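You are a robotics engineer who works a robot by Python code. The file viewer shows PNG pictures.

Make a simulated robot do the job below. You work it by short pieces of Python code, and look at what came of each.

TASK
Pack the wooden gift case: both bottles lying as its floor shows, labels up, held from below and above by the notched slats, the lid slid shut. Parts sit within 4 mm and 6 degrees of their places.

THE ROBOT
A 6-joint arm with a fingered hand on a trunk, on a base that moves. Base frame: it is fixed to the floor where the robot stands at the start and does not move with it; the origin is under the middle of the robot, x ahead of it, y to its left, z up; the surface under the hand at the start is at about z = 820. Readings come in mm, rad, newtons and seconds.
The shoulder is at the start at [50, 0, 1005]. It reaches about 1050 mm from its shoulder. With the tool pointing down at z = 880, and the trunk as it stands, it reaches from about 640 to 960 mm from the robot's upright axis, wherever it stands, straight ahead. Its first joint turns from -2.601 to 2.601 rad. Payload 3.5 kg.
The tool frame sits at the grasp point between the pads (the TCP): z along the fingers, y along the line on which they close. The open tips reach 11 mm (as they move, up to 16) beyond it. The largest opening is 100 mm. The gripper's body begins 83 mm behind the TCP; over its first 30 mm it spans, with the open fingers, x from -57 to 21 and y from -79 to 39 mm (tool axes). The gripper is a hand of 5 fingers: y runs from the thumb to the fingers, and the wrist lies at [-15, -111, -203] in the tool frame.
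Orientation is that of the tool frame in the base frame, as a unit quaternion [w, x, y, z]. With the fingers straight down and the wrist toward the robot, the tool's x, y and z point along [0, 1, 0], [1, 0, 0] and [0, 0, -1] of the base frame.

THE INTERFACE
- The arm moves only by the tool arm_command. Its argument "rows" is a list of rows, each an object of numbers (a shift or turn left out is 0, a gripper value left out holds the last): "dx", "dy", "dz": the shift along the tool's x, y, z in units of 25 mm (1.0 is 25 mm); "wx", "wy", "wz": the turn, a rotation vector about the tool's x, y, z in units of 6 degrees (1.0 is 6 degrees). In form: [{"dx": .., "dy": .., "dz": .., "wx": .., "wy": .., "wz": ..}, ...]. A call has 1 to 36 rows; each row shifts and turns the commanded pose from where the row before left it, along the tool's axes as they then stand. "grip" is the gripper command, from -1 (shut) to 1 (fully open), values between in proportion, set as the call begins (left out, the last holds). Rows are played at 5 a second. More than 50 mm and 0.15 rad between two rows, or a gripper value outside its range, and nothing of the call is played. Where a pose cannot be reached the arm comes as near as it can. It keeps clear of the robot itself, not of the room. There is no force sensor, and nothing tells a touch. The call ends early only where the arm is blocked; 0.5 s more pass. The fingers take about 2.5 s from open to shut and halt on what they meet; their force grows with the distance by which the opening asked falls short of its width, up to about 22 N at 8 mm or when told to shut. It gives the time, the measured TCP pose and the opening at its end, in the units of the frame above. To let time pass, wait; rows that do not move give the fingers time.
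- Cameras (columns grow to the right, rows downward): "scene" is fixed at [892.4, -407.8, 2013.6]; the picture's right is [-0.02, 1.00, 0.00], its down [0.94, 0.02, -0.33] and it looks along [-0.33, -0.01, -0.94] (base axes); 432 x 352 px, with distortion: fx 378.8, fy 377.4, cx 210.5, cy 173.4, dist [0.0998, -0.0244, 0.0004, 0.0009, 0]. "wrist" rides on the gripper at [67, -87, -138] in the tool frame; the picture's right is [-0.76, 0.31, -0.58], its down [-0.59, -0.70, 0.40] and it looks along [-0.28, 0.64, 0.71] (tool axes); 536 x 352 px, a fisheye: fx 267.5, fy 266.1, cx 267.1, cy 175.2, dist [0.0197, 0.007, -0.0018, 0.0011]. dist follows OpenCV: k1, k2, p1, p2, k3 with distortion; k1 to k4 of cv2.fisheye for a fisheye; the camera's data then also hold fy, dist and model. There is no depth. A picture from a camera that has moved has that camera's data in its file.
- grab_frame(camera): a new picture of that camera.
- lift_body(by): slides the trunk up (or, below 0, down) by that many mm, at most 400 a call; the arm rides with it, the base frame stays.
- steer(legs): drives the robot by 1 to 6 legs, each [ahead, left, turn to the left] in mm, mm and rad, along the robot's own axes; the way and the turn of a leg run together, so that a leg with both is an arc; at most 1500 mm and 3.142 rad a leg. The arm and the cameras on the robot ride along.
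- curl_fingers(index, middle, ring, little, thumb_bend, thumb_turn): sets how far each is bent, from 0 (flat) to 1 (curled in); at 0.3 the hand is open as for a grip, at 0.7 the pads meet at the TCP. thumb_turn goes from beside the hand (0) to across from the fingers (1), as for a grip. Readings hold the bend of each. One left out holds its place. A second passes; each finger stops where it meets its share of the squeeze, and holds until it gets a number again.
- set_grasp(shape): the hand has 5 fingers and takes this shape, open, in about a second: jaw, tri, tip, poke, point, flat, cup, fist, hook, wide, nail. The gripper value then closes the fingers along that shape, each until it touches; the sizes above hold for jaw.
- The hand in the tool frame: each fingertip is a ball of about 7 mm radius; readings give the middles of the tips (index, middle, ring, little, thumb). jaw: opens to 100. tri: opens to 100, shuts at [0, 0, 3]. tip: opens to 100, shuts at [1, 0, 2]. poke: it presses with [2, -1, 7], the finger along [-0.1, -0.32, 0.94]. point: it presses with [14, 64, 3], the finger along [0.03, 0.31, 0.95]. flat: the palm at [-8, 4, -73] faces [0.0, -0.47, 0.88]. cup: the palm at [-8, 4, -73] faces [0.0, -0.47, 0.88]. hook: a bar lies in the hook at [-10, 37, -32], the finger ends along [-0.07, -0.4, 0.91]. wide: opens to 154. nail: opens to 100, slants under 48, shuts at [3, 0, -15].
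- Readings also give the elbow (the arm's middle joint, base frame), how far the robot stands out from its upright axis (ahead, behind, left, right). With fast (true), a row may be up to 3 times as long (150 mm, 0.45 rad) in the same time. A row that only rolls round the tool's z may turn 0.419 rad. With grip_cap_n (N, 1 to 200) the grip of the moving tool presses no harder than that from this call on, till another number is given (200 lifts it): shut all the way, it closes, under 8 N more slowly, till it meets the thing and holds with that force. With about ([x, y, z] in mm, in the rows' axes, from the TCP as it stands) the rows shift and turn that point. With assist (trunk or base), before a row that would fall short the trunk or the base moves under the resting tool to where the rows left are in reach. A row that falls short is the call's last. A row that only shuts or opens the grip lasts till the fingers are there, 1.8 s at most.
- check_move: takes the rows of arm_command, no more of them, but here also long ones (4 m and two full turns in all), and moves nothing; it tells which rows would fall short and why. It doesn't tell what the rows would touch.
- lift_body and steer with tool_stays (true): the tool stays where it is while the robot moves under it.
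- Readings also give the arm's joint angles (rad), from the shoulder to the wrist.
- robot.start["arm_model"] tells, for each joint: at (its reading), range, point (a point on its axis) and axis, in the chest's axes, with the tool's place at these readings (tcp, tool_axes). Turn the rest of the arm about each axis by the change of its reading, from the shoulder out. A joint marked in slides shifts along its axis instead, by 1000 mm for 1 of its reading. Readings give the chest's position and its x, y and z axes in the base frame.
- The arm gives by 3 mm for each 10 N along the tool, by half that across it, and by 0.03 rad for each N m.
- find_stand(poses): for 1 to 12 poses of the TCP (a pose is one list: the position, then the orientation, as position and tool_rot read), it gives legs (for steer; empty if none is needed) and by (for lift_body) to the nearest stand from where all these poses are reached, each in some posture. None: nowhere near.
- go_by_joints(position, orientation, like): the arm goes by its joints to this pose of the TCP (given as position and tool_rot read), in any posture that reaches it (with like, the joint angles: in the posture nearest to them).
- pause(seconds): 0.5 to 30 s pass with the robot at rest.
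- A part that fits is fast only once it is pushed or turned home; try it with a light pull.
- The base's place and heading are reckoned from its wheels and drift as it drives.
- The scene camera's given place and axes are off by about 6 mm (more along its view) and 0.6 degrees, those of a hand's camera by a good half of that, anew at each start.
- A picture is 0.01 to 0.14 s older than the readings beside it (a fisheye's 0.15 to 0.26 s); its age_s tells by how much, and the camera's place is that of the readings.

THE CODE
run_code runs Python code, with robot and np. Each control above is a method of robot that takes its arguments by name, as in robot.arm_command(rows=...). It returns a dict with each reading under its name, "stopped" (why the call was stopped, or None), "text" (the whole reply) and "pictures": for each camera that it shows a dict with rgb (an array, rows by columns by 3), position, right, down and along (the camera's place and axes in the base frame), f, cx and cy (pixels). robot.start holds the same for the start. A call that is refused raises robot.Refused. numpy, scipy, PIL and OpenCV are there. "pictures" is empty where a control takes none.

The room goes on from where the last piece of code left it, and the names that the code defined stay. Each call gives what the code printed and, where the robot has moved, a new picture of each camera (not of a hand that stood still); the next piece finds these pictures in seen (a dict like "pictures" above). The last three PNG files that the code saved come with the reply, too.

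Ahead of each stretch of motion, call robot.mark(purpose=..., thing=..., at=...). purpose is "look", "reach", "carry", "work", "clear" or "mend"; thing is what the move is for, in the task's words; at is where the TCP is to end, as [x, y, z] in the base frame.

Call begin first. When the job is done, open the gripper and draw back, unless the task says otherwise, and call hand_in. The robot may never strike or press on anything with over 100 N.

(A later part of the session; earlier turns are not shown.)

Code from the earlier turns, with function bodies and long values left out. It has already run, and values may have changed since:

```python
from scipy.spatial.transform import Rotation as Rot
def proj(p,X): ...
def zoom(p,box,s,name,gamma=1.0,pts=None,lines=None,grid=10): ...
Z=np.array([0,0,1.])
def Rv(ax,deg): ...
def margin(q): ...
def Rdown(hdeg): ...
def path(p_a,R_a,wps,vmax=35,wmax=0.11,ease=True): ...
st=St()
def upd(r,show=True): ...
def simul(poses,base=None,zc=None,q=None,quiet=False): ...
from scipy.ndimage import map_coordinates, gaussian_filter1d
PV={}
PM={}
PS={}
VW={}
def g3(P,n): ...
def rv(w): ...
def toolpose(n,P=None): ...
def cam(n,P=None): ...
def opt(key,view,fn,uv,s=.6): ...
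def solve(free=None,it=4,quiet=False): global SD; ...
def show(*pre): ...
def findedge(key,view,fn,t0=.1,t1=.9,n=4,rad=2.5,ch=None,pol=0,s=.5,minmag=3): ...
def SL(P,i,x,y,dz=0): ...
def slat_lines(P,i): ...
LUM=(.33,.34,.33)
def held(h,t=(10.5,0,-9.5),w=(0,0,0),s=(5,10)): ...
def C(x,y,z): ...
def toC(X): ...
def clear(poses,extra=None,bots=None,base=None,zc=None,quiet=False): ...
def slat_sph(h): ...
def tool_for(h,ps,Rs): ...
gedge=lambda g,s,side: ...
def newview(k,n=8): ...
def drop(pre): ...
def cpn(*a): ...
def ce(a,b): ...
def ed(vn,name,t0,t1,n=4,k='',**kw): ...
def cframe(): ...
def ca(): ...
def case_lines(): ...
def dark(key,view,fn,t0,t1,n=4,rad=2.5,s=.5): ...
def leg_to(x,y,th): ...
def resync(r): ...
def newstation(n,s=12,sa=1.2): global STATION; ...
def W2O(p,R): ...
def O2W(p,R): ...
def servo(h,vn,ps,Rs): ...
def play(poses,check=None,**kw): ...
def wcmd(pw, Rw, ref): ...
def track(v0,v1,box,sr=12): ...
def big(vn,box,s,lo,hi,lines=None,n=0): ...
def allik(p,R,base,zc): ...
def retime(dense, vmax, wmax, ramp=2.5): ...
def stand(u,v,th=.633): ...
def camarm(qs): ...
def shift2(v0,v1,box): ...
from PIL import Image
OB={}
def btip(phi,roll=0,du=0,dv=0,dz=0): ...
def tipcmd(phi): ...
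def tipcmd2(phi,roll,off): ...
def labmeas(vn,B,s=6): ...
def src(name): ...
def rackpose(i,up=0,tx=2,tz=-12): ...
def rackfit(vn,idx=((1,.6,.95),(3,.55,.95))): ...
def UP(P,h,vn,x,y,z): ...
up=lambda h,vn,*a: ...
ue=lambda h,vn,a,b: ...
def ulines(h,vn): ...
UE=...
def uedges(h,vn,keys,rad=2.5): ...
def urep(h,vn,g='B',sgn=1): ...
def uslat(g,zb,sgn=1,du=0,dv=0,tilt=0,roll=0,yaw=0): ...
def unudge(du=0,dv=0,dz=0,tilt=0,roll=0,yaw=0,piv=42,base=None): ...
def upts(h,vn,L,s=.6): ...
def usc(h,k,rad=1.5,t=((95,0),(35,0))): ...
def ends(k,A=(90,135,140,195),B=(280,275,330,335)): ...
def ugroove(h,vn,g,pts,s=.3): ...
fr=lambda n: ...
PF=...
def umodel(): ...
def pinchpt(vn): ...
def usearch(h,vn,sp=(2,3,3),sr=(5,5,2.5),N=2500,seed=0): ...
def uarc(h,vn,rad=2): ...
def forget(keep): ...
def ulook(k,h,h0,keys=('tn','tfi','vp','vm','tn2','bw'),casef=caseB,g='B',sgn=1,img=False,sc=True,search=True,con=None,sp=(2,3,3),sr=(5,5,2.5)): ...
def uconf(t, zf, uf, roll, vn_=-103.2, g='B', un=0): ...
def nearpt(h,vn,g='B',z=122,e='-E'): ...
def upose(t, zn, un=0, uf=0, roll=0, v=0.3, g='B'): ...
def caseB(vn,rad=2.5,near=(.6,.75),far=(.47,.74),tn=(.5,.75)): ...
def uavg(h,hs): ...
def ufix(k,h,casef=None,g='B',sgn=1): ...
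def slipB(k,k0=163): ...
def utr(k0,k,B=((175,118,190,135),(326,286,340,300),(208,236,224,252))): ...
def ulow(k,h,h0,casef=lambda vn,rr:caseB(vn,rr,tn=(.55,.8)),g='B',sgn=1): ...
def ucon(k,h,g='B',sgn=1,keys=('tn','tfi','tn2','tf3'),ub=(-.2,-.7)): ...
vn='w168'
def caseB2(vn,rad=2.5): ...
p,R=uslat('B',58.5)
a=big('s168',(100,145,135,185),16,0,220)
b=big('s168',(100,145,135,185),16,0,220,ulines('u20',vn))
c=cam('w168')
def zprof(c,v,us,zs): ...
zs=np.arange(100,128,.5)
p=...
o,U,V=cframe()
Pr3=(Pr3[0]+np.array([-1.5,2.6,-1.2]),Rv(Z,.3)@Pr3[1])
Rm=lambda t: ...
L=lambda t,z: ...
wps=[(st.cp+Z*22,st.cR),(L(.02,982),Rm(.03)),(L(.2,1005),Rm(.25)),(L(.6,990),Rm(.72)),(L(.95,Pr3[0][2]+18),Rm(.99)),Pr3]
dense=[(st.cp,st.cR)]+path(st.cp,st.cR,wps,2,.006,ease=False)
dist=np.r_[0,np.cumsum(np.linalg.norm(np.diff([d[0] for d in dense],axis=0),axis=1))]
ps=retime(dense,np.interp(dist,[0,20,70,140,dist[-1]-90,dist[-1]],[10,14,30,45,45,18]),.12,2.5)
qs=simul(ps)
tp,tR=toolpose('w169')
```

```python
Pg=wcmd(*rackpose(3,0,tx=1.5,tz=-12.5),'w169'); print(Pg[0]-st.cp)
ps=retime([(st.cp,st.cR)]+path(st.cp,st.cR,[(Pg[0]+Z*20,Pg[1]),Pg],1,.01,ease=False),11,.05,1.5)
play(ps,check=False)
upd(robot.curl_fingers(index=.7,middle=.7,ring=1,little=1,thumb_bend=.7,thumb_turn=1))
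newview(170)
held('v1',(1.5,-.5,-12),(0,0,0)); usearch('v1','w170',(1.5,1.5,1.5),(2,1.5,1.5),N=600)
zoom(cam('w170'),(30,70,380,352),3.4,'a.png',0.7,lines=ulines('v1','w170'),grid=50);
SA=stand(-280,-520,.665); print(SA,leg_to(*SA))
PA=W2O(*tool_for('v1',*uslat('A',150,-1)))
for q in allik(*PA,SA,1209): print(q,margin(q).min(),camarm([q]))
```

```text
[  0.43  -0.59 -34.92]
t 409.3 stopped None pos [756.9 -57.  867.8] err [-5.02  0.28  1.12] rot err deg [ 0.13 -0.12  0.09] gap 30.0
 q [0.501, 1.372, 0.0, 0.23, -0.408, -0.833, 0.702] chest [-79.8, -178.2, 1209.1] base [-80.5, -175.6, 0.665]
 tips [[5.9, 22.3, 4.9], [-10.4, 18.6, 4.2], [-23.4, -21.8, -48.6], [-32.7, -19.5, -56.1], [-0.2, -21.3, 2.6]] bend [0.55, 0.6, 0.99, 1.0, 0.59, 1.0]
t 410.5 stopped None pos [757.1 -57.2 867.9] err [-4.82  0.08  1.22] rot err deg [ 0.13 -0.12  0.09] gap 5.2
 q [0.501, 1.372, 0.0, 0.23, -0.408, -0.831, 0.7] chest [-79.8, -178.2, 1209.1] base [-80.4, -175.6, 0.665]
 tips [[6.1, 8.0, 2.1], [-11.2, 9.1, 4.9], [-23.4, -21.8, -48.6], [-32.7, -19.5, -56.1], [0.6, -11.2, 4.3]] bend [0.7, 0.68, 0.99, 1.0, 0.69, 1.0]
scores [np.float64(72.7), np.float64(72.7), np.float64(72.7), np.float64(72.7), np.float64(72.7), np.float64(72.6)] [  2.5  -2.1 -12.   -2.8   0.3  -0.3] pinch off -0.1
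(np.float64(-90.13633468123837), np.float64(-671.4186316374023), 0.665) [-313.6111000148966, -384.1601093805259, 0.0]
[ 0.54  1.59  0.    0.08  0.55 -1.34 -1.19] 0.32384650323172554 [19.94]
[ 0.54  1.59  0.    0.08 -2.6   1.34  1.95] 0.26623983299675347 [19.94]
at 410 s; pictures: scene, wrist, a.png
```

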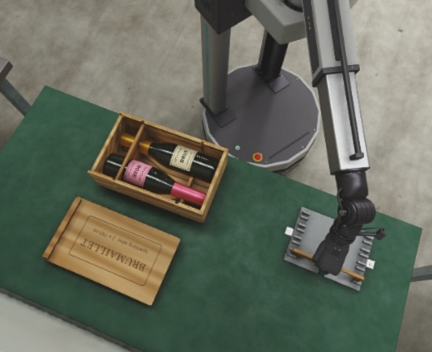

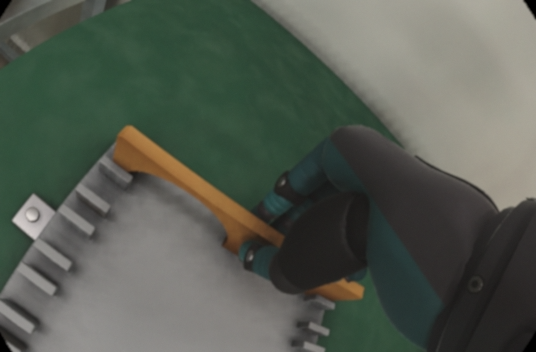

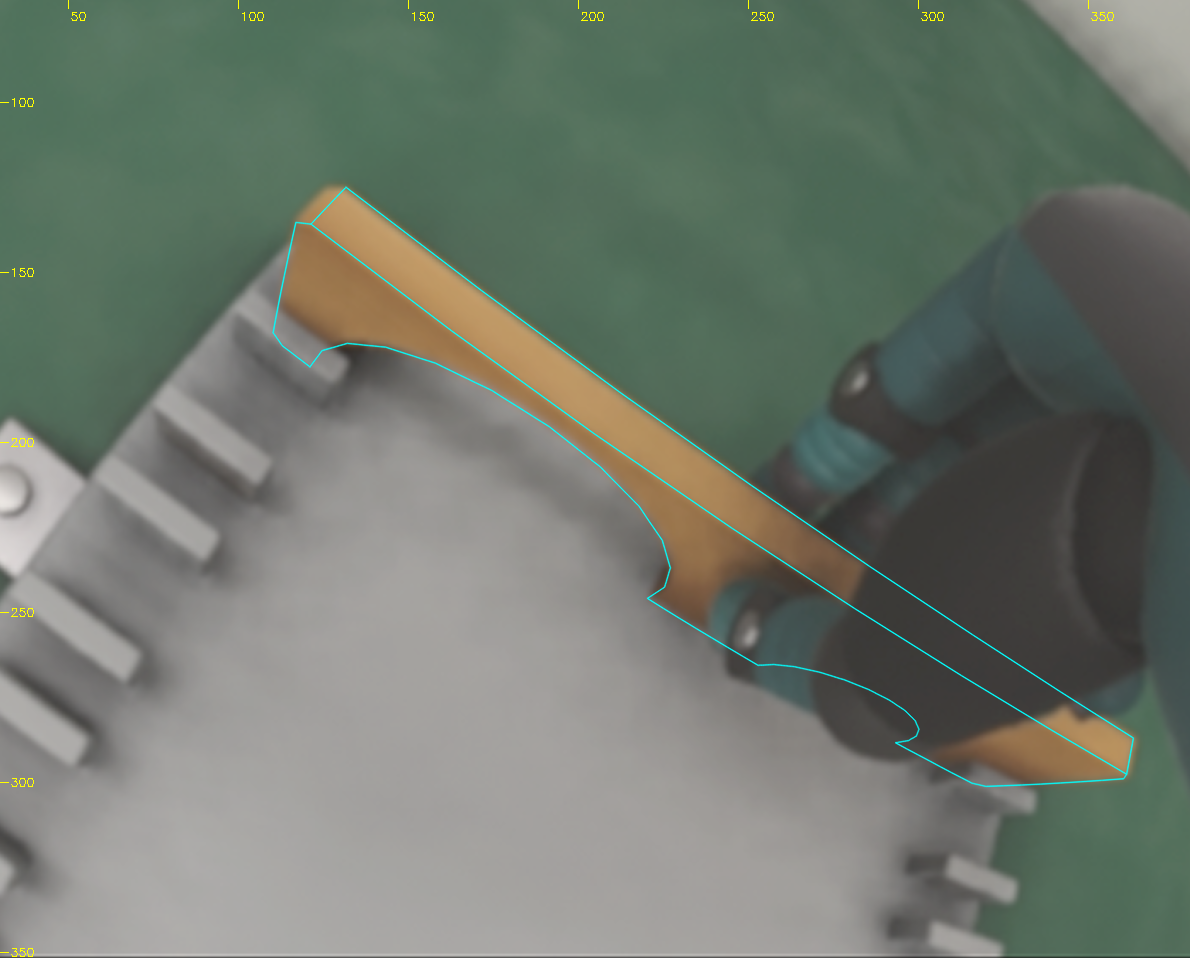

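```python
b=st.r['robot x, y, heading']; PA=W2O(*tool_for('v1',*uslat('A',165,-1))); PA0=(PA[0]+np.array([b[0]-SA[0],b[1]-SA[1],0]),PA[1])
Rm=lambda t:Rot.from_rotvec(t*Rot.from_matrix(PA0[1]@st.cR.T).as_rotvec()).as_matrix()@st.cR
L=lambda t,z:np.r_[(st.cp*(1-t)+PA0[0]*t)[:2],z]
wps=[(st.cp+Z*22,st.cR),(L(.03,935),Rm(.02)),(L(.45,1000),Rm(.4)),PA0]
dense=[(st.cp,st.cR)]+path(st.cp,st.cR,wps,2,.006,ease=False)
dist=np.r_[0,np.cumsum(np.linalg.norm(np.diff([d[0] for d in dense],axis=0),axis=1))]
ps=retime(dense,np.interp(dist,[0,20,70,140],[8,12,28,40]),.125,2.5); qs=simul(ps); print(camarm(qs).min())
clear([O2W(*p) for p in ps[6:]],slat_sph('v1'),bots={})
robot.mark(purpose='carry',thing='upper notched slat',at=W2O(*tool_for('v1',*uslat('A',58,-1)))[0].tolist())
r=play(ps)
if r and r['stopped'] is None:
    r=robot.steer(legs=[leg_to(*SA)]); print(r['stopped'],r['time']); upd(r); resync(r); newstation('L1')
    newview(171)
    zoom(cam('w171'),(0,0,536,352),2.4,'a.png',0.7,lines=ulines('v1','w171')+case_lines(),grid=50)
```

```text
n 22 min margins [2.02 0.71 9.   0.33 2.32 0.65 1.83] min|q6| 0.84 end q [ 0.54  1.61  0.    0.08  0.54 -1.36 -1.17] max step [0.01 0.03 0.   0.02 0.08 0.06 0.14]
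18.495009219958433
{'held/rack': (32.1, 0, 1)}
t 415.4 stopped None pos [ 530.9   26.9 1026.7] err [-3.34 -1.06  1.52] rot err deg [0.11 0.07 0.15] gap 5.1
 q [0.531, 1.613, 0.0, 0.079, 0.545, -1.36, -1.173] chest [-80.2, -178.2, 1209.1] base [-80.5, -175.6, 0.665]
 tips [[6.1, 8.0, 2.1], [-11.2, 9.1, 4.9], [-23.4, -21.8, -48.6], [-32.7, -19.5, -56.1], [0.1, -10.7, 3.0]] bend [0.7, 0.68, 0.99, 1.0, 0.69, 1.0]
None 418.9
t 418.9 stopped None pos [ 525.9 -470.  1026.2] err [  -8.34 -497.96    1.02] rot err deg [0.25 0.16 0.04] gap 5.1
 q [0.531, 1.613, 0.0, 0.079, 0.545, -1.36, -1.171] chest [-84.6, -673.7, 1210.3] base [-82.5, -671.6, 0.662]
 tips [[6.1, 8.0, 2.1], [-11.2, 9.1, 4.9], [-23.4, -21.8, -48.6], [-32.7, -19.5, -56.1], [0.1, -10.7, 3.0]] bend [0.7, 0.68, 0.99, 1.0, 0.69, 1.0]
t 418.9 stopped None pos [ 525.9 -470.  1026.2] err [0. 0. 0.] rot err deg [0. 0. 0.] gap 5.1
 q [0.531, 1.613, 0.0, 0.079, 0.545, -1.36, -1.171] chest [-84.6, -673.7, 1210.3] base [-82.5, -671.6, 0.662]
 tips [[6.1, 8.0, 2.1], [-11.2, 9.1, 4.9], [-23.4, -21.8, -48.6], [-32.7, -19.5, -56.1], [0.1, -10.7, 3.0]] bend [0.7, 0.68, 0.99, 1.0, 0.69, 1.0]
at 419 s; pictures: scene, wrist, a.png
```

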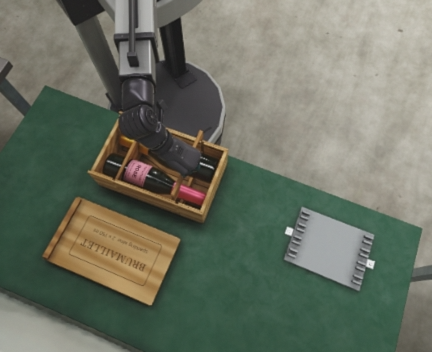

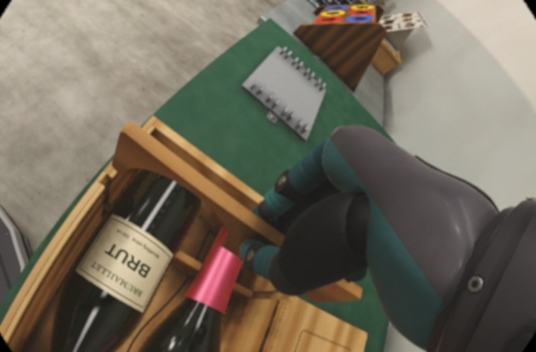

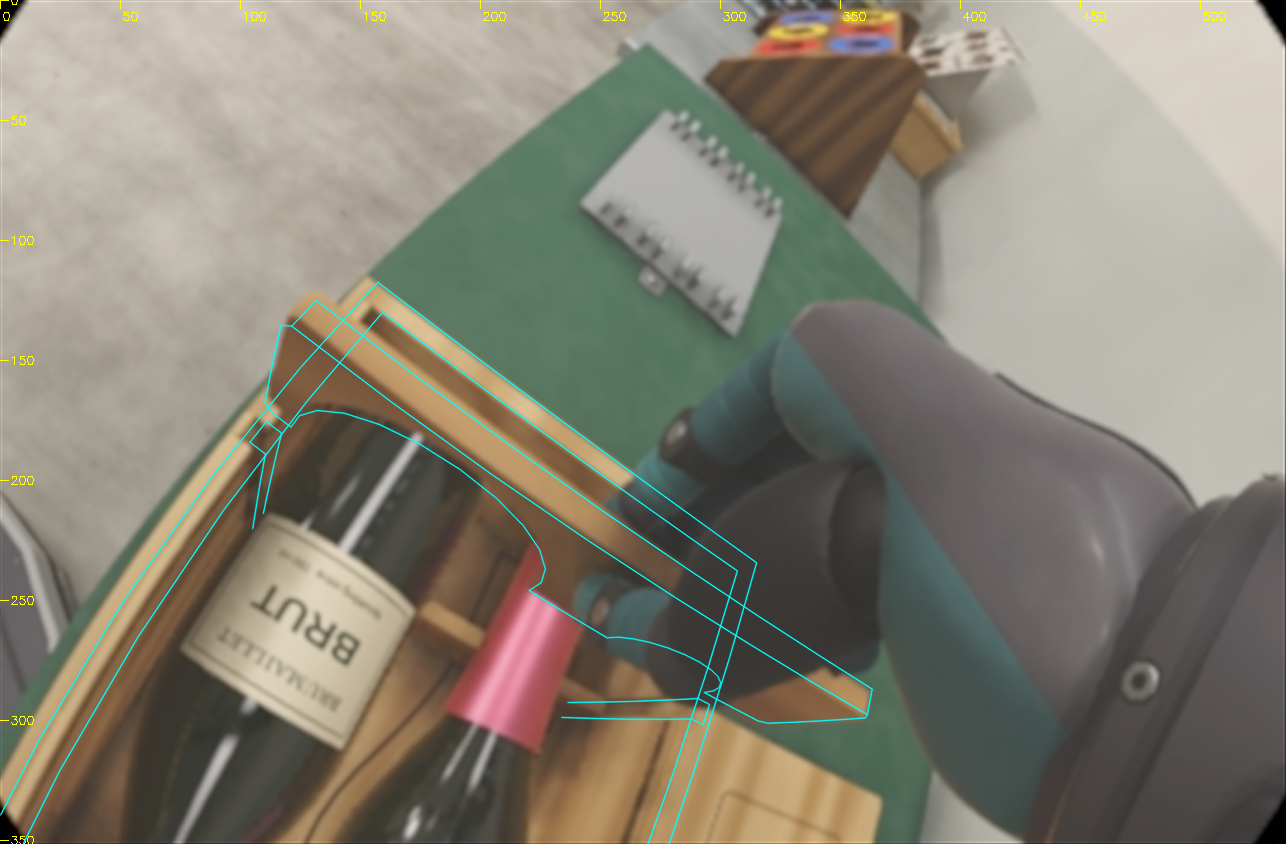

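```python
a=big('w171',(85,105,170,200),8,0,230); b=big('w171',(250,275,325,352),8,0,230)
Image.fromarray(np.hstack([a,np.pad(b,((0,a.shape[0]-b.shape[0]),(0,0),(0,0)))])).save('tmp.png')
zoom(cam('s171'),(165,115,235,230),9,'b.png',gamma=.8,grid=10,lines=ulines('v1','w171'));
```

```text
at 419 s; pictures: tmp.png, b.png
```

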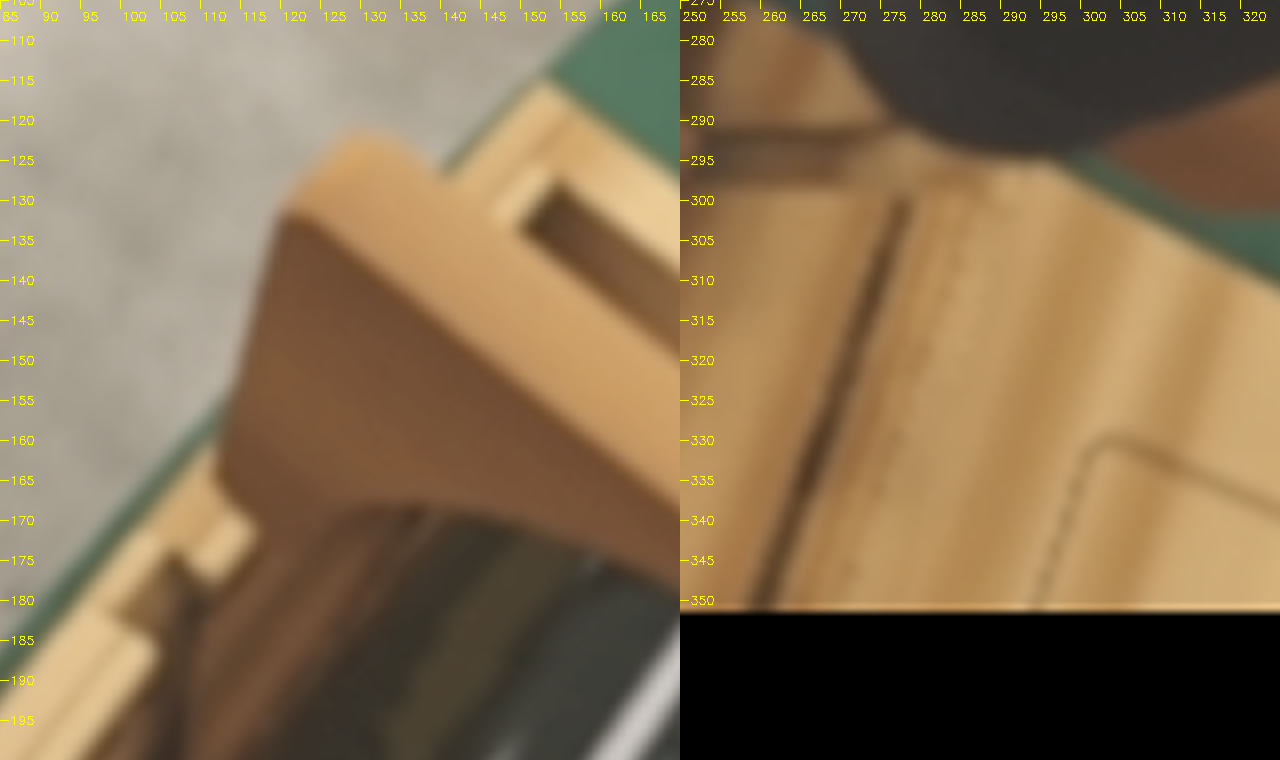

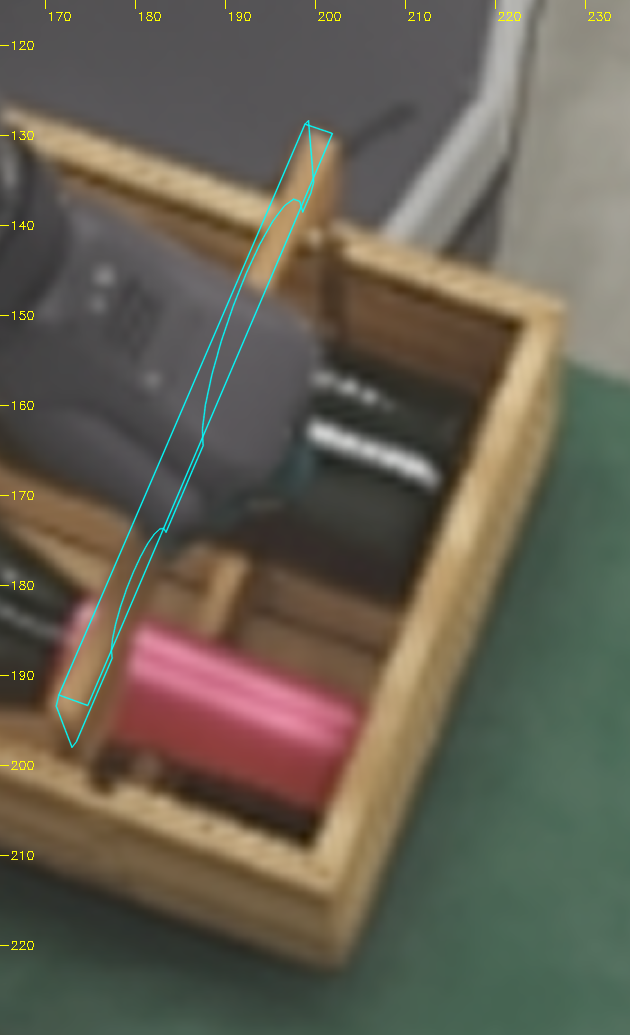

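```python
vn='w171'; forget(['none'])
for j,(a,uv) in enumerate([(('L','-W','H'),(153.2,114.3)),(('L-TE','-W+T','H'),(154.7,127.7)),(('A+gw','-W+T','H'),(111.7,178.3)),(('A-gw','-W+T','H'),(105,186.3)),(('A-gw','W-T',117),(277,299))]): opt(vn+'c%d'%j,vn,cpn(*a),uv,.8)
frs=lambda n:n.startswith((vn,'L1tx','L1ty','L1wz','L1tz'))
solve(frs); show('L1',vn)
for pol in (1,-1):
    print(pol,[ (nm,np.round(findedge('tmp',vn,gedge('A',a,b),.55,.8,3,ch=LUM,rad=2.2,pol=pol),1).tolist()) for nm,a,b in (('n+','+','-'),('n-','-','-'),('f-','-','+'),('f+','+','+'))])
drop('tmp')
zoom(cam(vn),(60,80,380,352),4,'a.png',0.7,lines=ulines('v1',vn)+case_lines(),grid=50);
```

```text
rms 0.59 worst [('w171c0', np.float64(0.8)), ('w171c4', np.float64(0.8)), ('w171c2', np.float64(0.7)), ('w171c3', np.float64(0.2)), ('w171c1', np.float64(0.1))]
L1tx=-6.50±1.43  L1wx=0.00±0.00  L1ty=-3.89±2.81  L1wy=0.00±0.00  L1tz=-0.94±0.62  L1wz=-1.10±0.27  w171tx=0.39±0.80  w171wx=-0.03±0.12  w171ty=-0.00±0.80  w171wy=-0.02±0.12  w171tz=0.51±0.68  w171wz=0.01±0.12
1 [('n+', [[108.5, 194.9], [108.6, 191.7], [109.2, 188.4]]), ('n-', []), ('f-', [[257.5, 298.5], [262.2, 298.6], [267.2, 298.6]]), ('f+', [[260.4, 293.4]])]
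-1 [('n+', []), ('n-', [[102.6, 199.4], [103.6, 196.4]]), ('f-', []), ('f+', [[260.3, 290.6], [265.1, 290.6], [270.1, 290.4]])]
at 419 s; pictures: a.png
```

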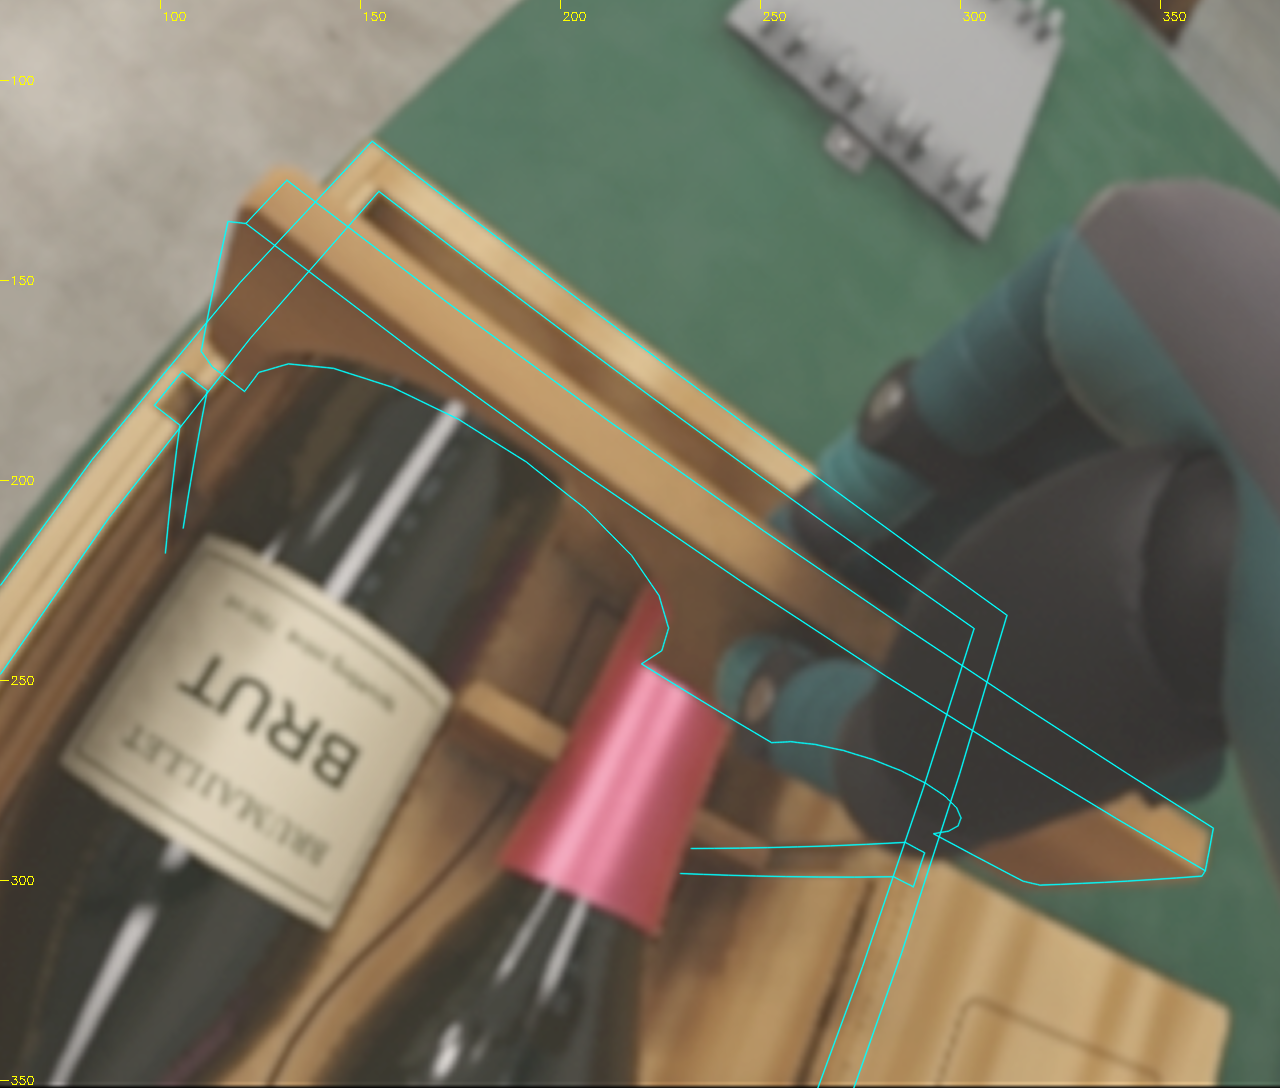

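```python
def caseA(vn,rad=2.5,near=(.27,.5),endp=(.62,.93),far=(.26,.42)):
    r2=min(rad,2.2); cc=toC(cam(vn)['position']); zc=(119+110.2+4.6*(cc[2]-112)/(102-cc[1]))/2
    n=[len(ed(vn,'near',*near,5,rad=rad,ch=(1,0,-1))),len(ed(vn,'neari',*near,5,rad=rad,s=1)),len(ed(vn,'endp',*endp,4,rad=rad,ch=(1,0,-1))),len(dark(vn+'fl',vn,ce(('L','W-T',zc),('-L','W-T',zc)),*far,3,rad=rad,s=.7))]
    n+=[len(findedge(vn+'gnp',vn,gedge('A','+','-'),.55,.8,3,ch=LUM,rad=r2,pol=1,s=.7)),len(findedge(vn+'gfm',vn,gedge('A','-','+'),.5,.75,3,ch=LUM,rad=rad,pol=1,s=.35))]
    n+=[len(findedge(vn+'gr',vn,ce(('A-gw','-W+T-1','H'),('A-gw','-W+T-6','H')),0,1,1,ch=LUM,rad=1.5,s=.5))]
    return n
for rr in (3,2): print(caseA(vn,rr)); solve(frs,quiet=rr==3)
show('L1',vn)
def usc(h,k,rad=1.5):
    vn='w%d'%k; n=0
    for j,(a,b) in enumerate(((98,72),(-62,-92))):
        for y in (1,-1): n+=len(findedge(h+'s%dt%d%d'%(k,j,y),'s%d'%k,ue(h,vn,(a,y,0),(b,y,0)),0,1,1,rad=rad,ch=(.5,.5,-.5),s=.5))
    return n
usearch('v1',vn,(1.5,2,1.5),(4,3,2),N=900)
VW['w170x']=None
h='v1'; pp=pinchpt(vn); OB[h+'pin']=('f',None,lambda P:(pp-g3(P,h+'t'))@rv(g3(P,h+'w'))[:,1],None,.8)
UE['tn2']=(((-77,-1,0),(-98,-1,0)),2,LUM); UE['vp']=((('E',-1,5),('E',-1,36)),3,(1,0,-1))
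held('v1',g3(PV,'v1t'),g3(PV,'v1w'),s=(4,6))
for rr in (2,1.6): print(uedges(h,vn,('tn','tfi','vp','vm','tn2','bw','bm'),rr),uarc(h,vn)); solve(lambda n:n.startswith(('v1t','v1w')),quiet=True,it=2)
print(g3(PV,'v1t'),g3(PV,'v1w')); urep(h,vn,'A',-1)
zoom(cam(vn),(60,80,380,352),4,'a.png',0.7,lines=ulines('v1',vn)+case_lines(),grid=50);
big('s171',(165,120,215,210),10,0,230,ulines('v1',vn));
```

```text
[5, 5, 4, 2, 3, 3, 1]
[5, 5, 4, 2, 3, 3, 1]
rms 0.59 worst [('w171c4', np.float64(1.4)), ('w171endp', np.float64(0.7)), ('w171c2', np.float64(0.7)), ('w171fl', np.float64(0.6)), ('w171gnp', np.float64(0.6)), ('w171c0', np.float64(0.5))]
L1tx=-7.73±0.98  L1wx=0.00±0.00  L1ty=-1.26±1.88  L1wy=0.00±0.00  L1tz=-1.17±0.56  L1wz=-1.36±0.16  w171tx=0.38±0.80  w171wx=-0.09±0.11  w171ty=0.01±0.80  w171wy=-0.06±0.12  w171tz=0.20±0.59  w171wz=0.00±0.12
scores [np.float64(79.8), np.float64(79.8), np.float64(79.8), np.float64(79.8), np.float64(79.8), np.float64(79.8)] [  2.6  -1.7 -12.4  -2.8   0.9   0.3] pinch off -0.23
{'tn': 5, 'tfi': 3, 'vp': 3, 'vm': 2, 'tn2': 2, 'bw': 2, 'bm': 0} 4
{'tn': 5, 'tfi': 3, 'vp': 3, 'vm': 2, 'tn2': 2, 'bw': 2, 'bm': 0} 4
[  2.51  -1.43 -12.26] [-2.26  0.6   0.59]
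('E', 0, 'H') [  1.59 -98.03 166.61]
('-E', 0, 'H') [ -1.69 108.94 165.14]
('E', 0, 0) [  2.04 -97.65 218.16]
('-E', 0, 0) [ -1.24 109.32 216.7 ]
rot vs seated (U,V,Z) [ 0.41 -0.5  -0.9 ] tool [102.14   8.38 205.12]
at 419 s; pictures: a.png, tmp.png
```

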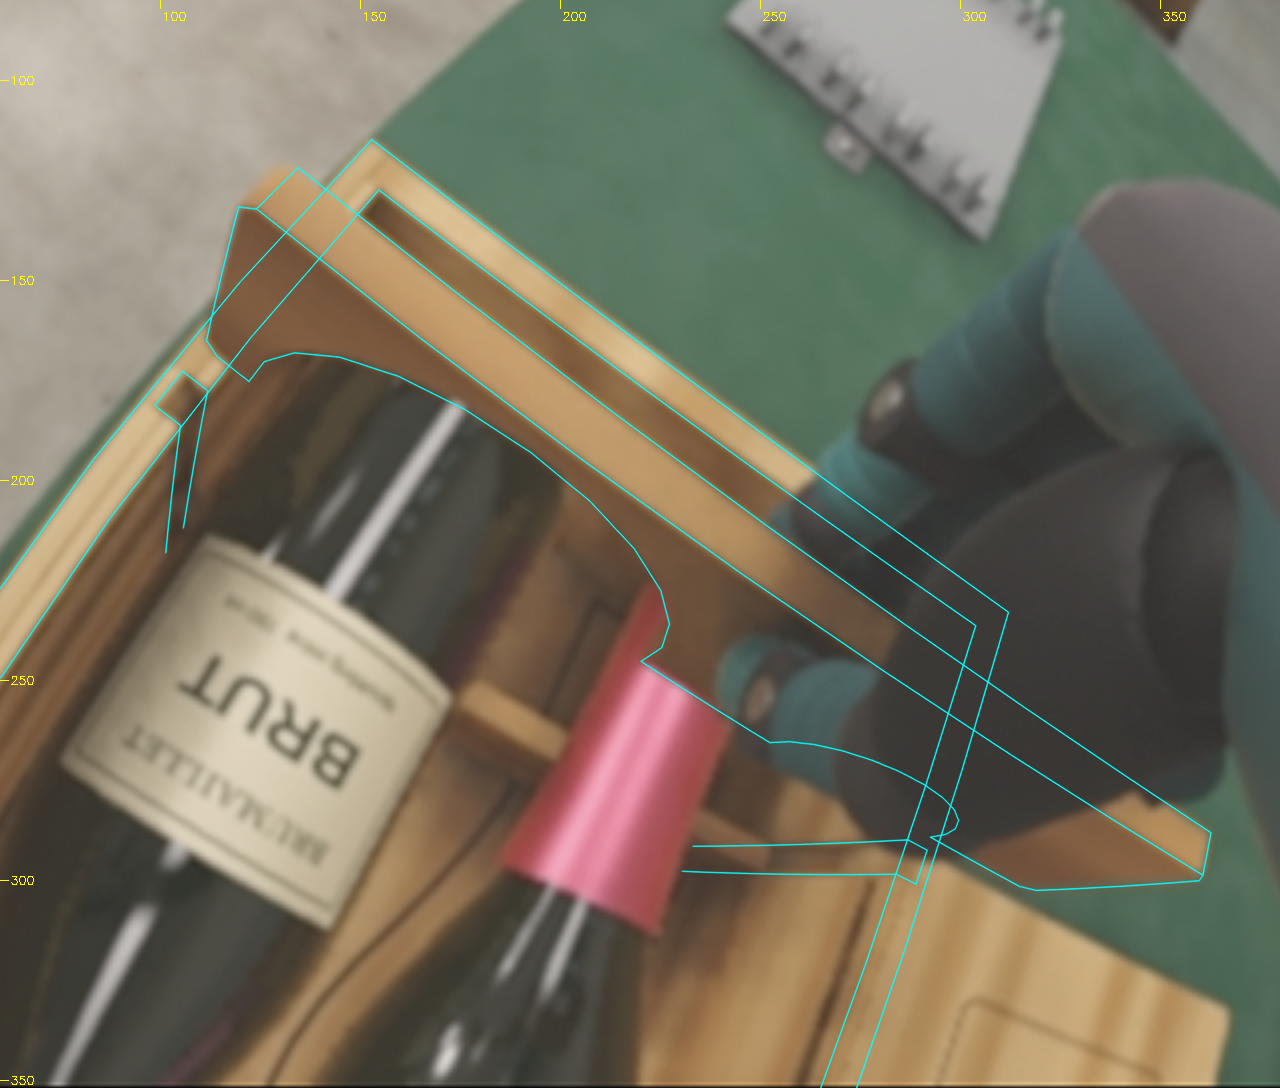

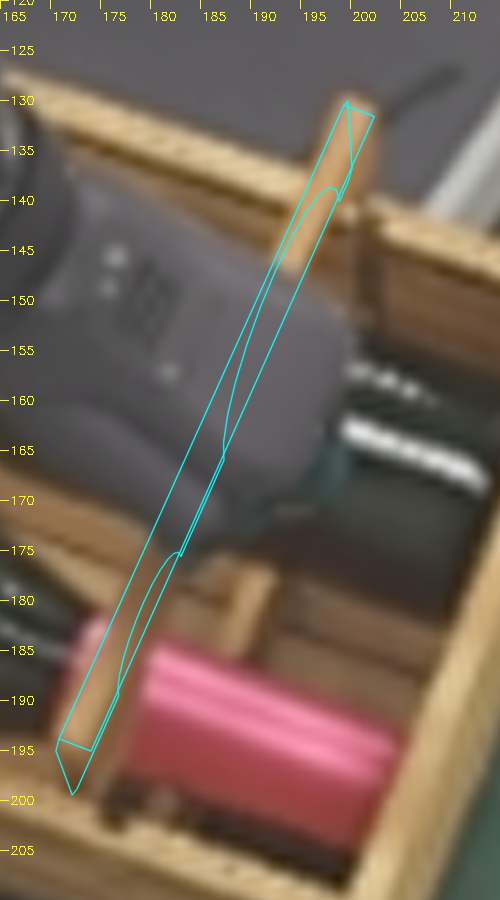

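```python
for n in PV:
    if n.startswith('L1'): PM[n]=PV[n]
def aposes(t,zf,uf=0,un=0,roll=0,v=.4):
    # slat A: -x end is the far one (+v), its bottom corner at height zf
    E,H=PV['su_E'],PV['su_H']; R=Rv(Z,np.degrees((uf-un)/(2*E)))@Rv(U,t)@Rv(V,roll)@Rdown(ca()+90); pb=C(PV['c_A']+(un+uf)/2,v,0); pb[2]=PV['zt']+zf+E*R[2,0]
    return pb-R@np.array([0,0,H]),R
o,U,V=cframe(); Uo,Vo=W2O(np.zeros(3),np.c_[U,V,Z])[1][:,:2].T
cm=[servo('v1','w171',*aposes(1,z,.4,0)) for z in (143,128.5)]
ps=retime([(st.cp,st.cR)]+path(st.cp,st.cR,cm,.5,.002,ease=False),7,.03,1.8); qs=simul(ps); print(camarm(qs).min())
play(ps)
newview(172); print(track('w171','w172',(122,128,140,146),6),track('w171','w172',(343,280,360,297),6))
ulook(172,'v2','v1',keys=('tn','tfi','vp','vm','tn2','bw','bm'),casef=caseA,g='A',sgn=-1,search=False,sc=False,img=True)
ends(172,(90,135,140,195),(295,275,345,335))
```

```text
n 8 min margins [2.03 0.8  9.   0.29 2.29 0.65 1.78] min|q6| 1.32 end q [ 0.54  1.55  0.    0.07  0.57 -1.32 -1.23] max step [0.   0.01 0.   0.   0.01 0.01 0.01]
18.265156047205565
t 420.8 stopped None pos [ 522.5 -468.   989.7] err [ 1.06  0.61 -0.91] rot err deg [-0.25  0.01  0.03] gap 5.1
 q [0.534, 1.548, 0.0, 0.077, 0.565, -1.319, -1.218] chest [-84.6, -673.3, 1210.3] base [-82.5, -671.3, 0.662]
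 tips [[6.1, 8.0, 2.1], [-11.2, 9.1, 4.9], [-23.4, -21.8, -48.6], [-32.7, -19.5, -56.1], [0.1, -10.7, 3.0]] bend [0.7, 0.68, 0.99, 1.0, 0.69, 1.0]
(0.0, 0.0, 1.0) (0.0, 0.0, 1.0)
[5, 5, 4, 1, 3, 3, 1] ([5, 3, 3, 1, 2, 2, 3], 5, 0) []
t [  2.63  -1.38 -12.16] w [-2.18  0.46  0.73] view [-0.91  0.1   1.4 ]
('E', 0, 'H') [   0.33 -103.28  132.97]
('-E', 0, 'H') [ -0.21 103.7  129.73]
('E', 0, 0) [   0.56 -102.47  184.52]
('-E', 0, 0) [  0.02 104.51 181.29]
rot vs seated (U,V,Z) [ 0.9  -0.26 -0.15] tool [102.1    3.54 170.68]
at 421 s; pictures: scene, wrist, a.png, tmp.png
```

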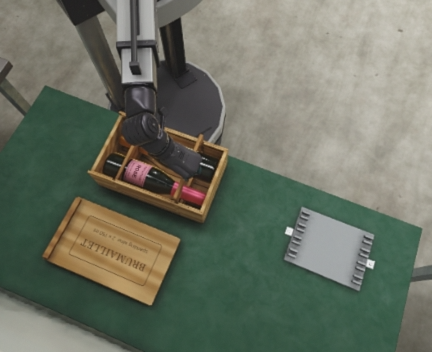

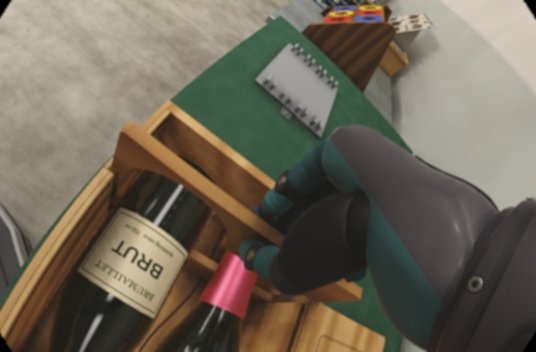

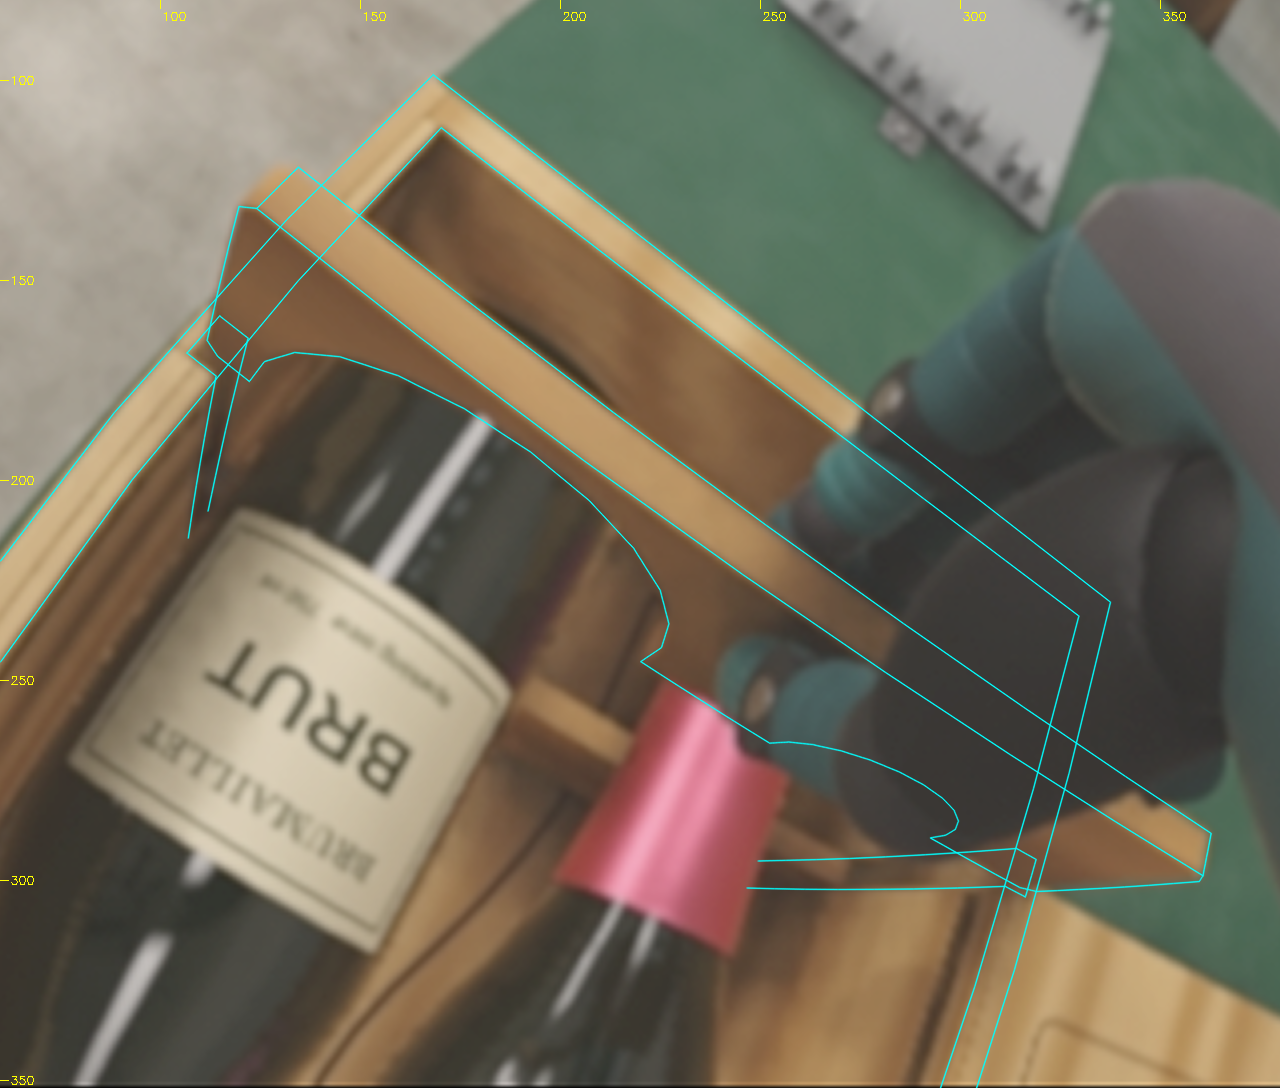

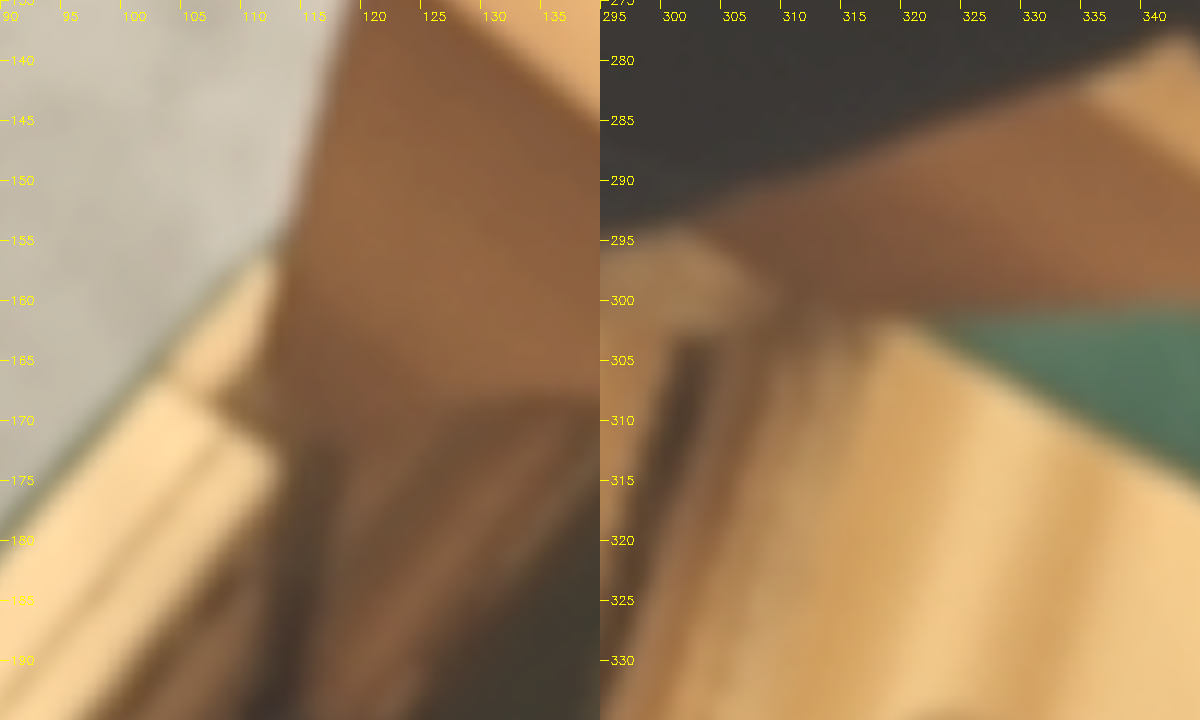

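```python
uavg('va',['v1','v2'])
def slipA(k,k0=172):
    d=[track('w%d'%k0,'w%d'%k,b,6) for b in ((122,128,138,144),(343,282,358,296),(212,238,228,252))]; print('slip',d); return d
play([unudge(.14,.2,-.8,yaw=.24),unudge(.14,.2,-2.5,yaw=.24),unudge(.14,.2,-5,yaw=.24)],check=False)
newview(173); slipA(173); ufix(173,'va',caseA,'A',-1); ends(173,(90,135,140,195),(295,275,345,335))
```

```text
t 422.0 stopped None pos [ 522.3 -467.8  984.7] err [ 0.63  0.74 -0.91] rot err deg [-0.25  0.01 -0.21] gap 5.1
 q [0.532, 1.539, 0.0, 0.077, 0.567, -1.312, -1.223] chest [-84.6, -673.3, 1210.3] base [-82.5, -671.3, 0.662]
 tips [[6.1, 8.0, 2.1], [-11.2, 9.1, 4.9], [-23.4, -21.8, -48.6], [-32.7, -19.5, -56.1], [0.1, -10.7, 3.0]] bend [0.7, 0.68, 0.99, 1.0, 0.69, 1.0]
slip [(-0.75, 1.25, 1.0), (0.75, -0.25, 0.99), (1.0, 0.25, 0.95)]
[5, 5, 4, 1, 3, 3, 1] [-1.13 -0.89  0.52]
('E', 0, 'H') [  -0.54 -103.42  127.34]
('-E', 0, 'H') [ -0.75 103.56 123.98]
('E', 0, 0) [  -0.34 -102.58  178.89]
('-E', 0, 0) [ -0.55 104.39 175.53]
rot vs seated (U,V,Z) [ 0.93 -0.22 -0.06] tool [101.38   3.38 164.94]
at 422 s; pictures: scene, wrist, tmp.png
```

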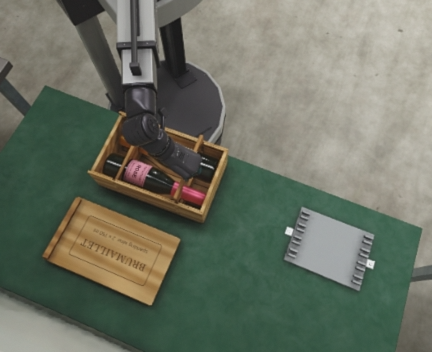

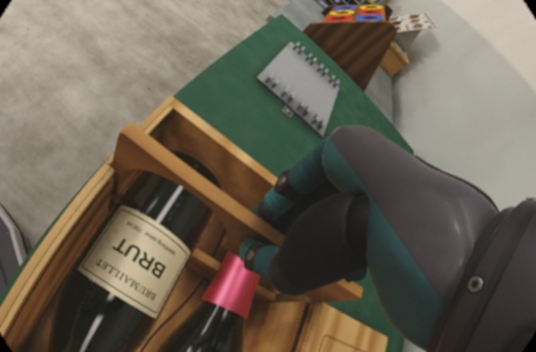

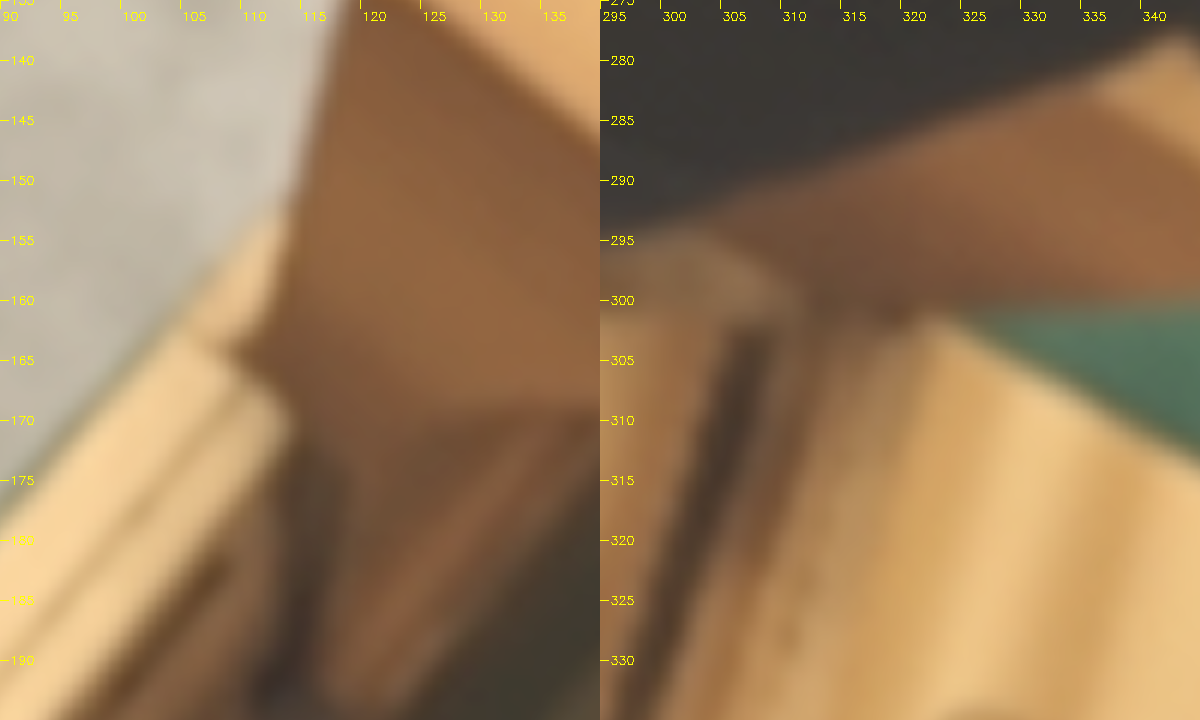

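```python
play([unudge(.2,.15,1.4),unudge(.9,.25,1.6,yaw=.1,tilt=.2),unudge(.9,.25,.3,yaw=.1,tilt=.2),unudge(.9,.25,-3,yaw=.1,tilt=.2)],check=False)
newview(174); slipA(174); slipA(174,173); ulook(174,'v3','va',keys=('tn','tfi','vp','vm','tn2','bw','bm'),casef=caseA,g='A',sgn=-1,sc=False,sp=(1,1,1),sr=(2,2,1)); ends(174,(90,135,140,195),(295,275,345,335))
```

```text
t 423.1 stopped None pos [ 522.9 -467.4  983.3] err [0.57 0.4  0.69] rot err deg [-0.21 -0.3   0.15] gap 5.1
 q [0.531, 1.534, 0.0, 0.079, 0.569, -1.312, -1.232] chest [-84.6, -673.3, 1210.3] base [-82.5, -671.3, 0.662]
 tips [[6.1, 8.0, 2.1], [-11.2, 9.1, 4.9], [-23.4, -21.8, -48.6], [-32.7, -19.5, -56.1], [0.1, -10.7, 3.0]] bend [0.7, 0.68, 0.99, 1.0, 0.69, 1.0]
slip [(0.5, -0.25, 1.0), (0.0, 0.0, 1.0), (1.5, 0.25, 0.91)]
slip [(1.0, -1.5, 1.0), (-1.0, 0.25, 0.99), (0.5, 0.0, 0.99)]
scores [np.float64(78.2), np.float64(78.2), np.float64(78.2), np.float64(78.2), np.float64(78.2), np.float64(78.2)] [  2.5  -1.6 -12.4  -1.8   1.    0.5] pinch off -0.06
[5, 5, 4, 1, 3, 3, 1] ([5, 3, 2, 2, 2, 1, 2], 5, 0) [('w174fl', np.float64(1.8))]
t [  2.47  -1.32 -12.2 ] w [-2.08  0.33  0.91] view [-1.54  1.11  1.62]
('E', 0, 'H') [   0.98 -103.53  125.86]
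('-E', 0, 'H') [  1.4  103.46 123.2 ]
('E', 0, 0) [   1.18 -102.86  177.41]
('-E', 0, 0) [  1.6  104.12 174.75]
rot vs seated (U,V,Z) [ 0.74 -0.22  0.12] tool [103.18   2.99 163.82]
at 423 s; pictures: scene, wrist, tmp.png
```

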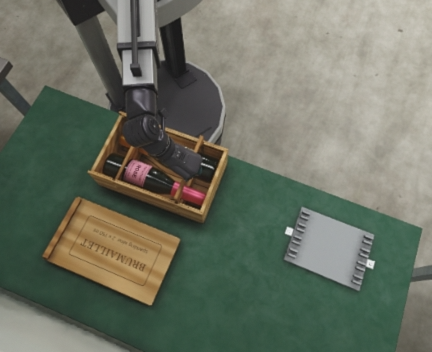

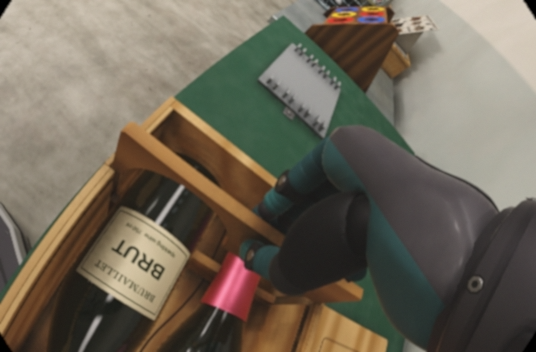

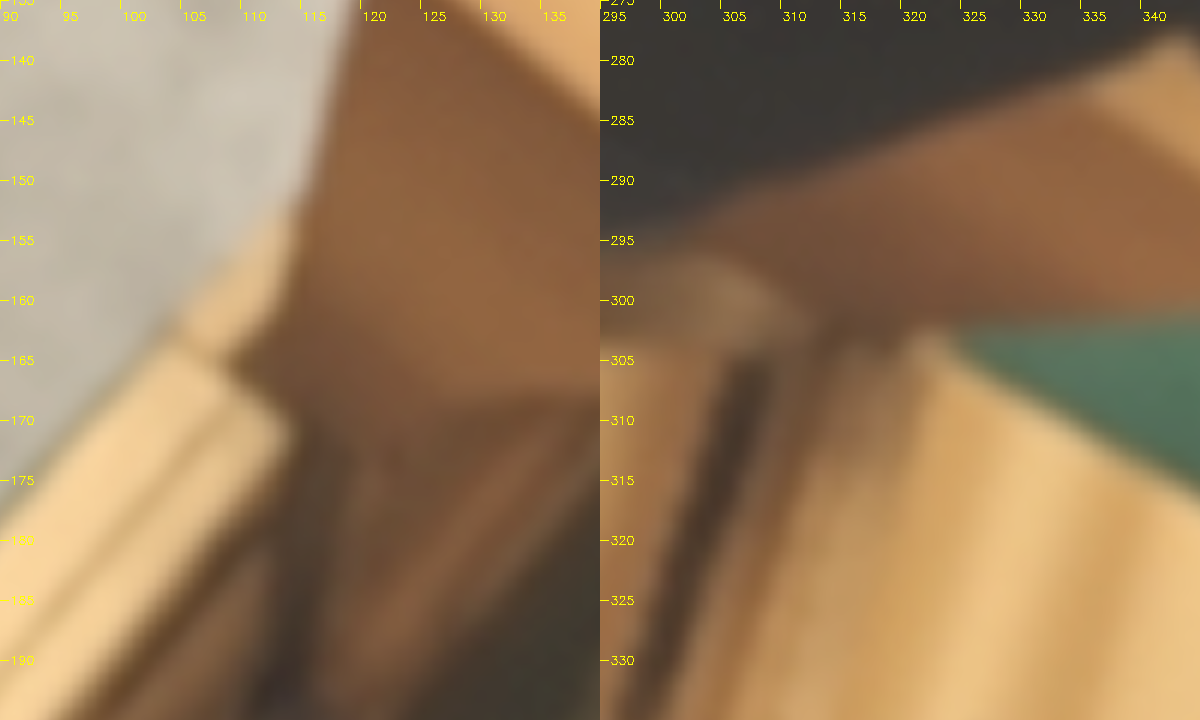

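```python
ims=[big('w%d'%k,(100,152,130,182),14,50,130) for k in (172,173,174)]
ims2=[big('w%d'%k,(100,152,130,182),14,50,130,ulines(h,'w%d'%k)+case_lines()) for k,h in ((172,'va'),(173,'va'),(174,'v3'))]
Image.fromarray(np.vstack([np.hstack(ims),np.hstack(ims2)])).save('tmp.png')
print(shift2('w173','w174',(146,92,200,125)),shift2('w173','w174',(80,170,112,200)),shift2('w173','w174',(262,304,330,345)))
```

```text
(array([0.4, 1. ]), 0.999) (array([0., 0.]), 0.997) (array([-0.2,  2.1]), 0.994)
at 423 s; pictures: tmp.png
```

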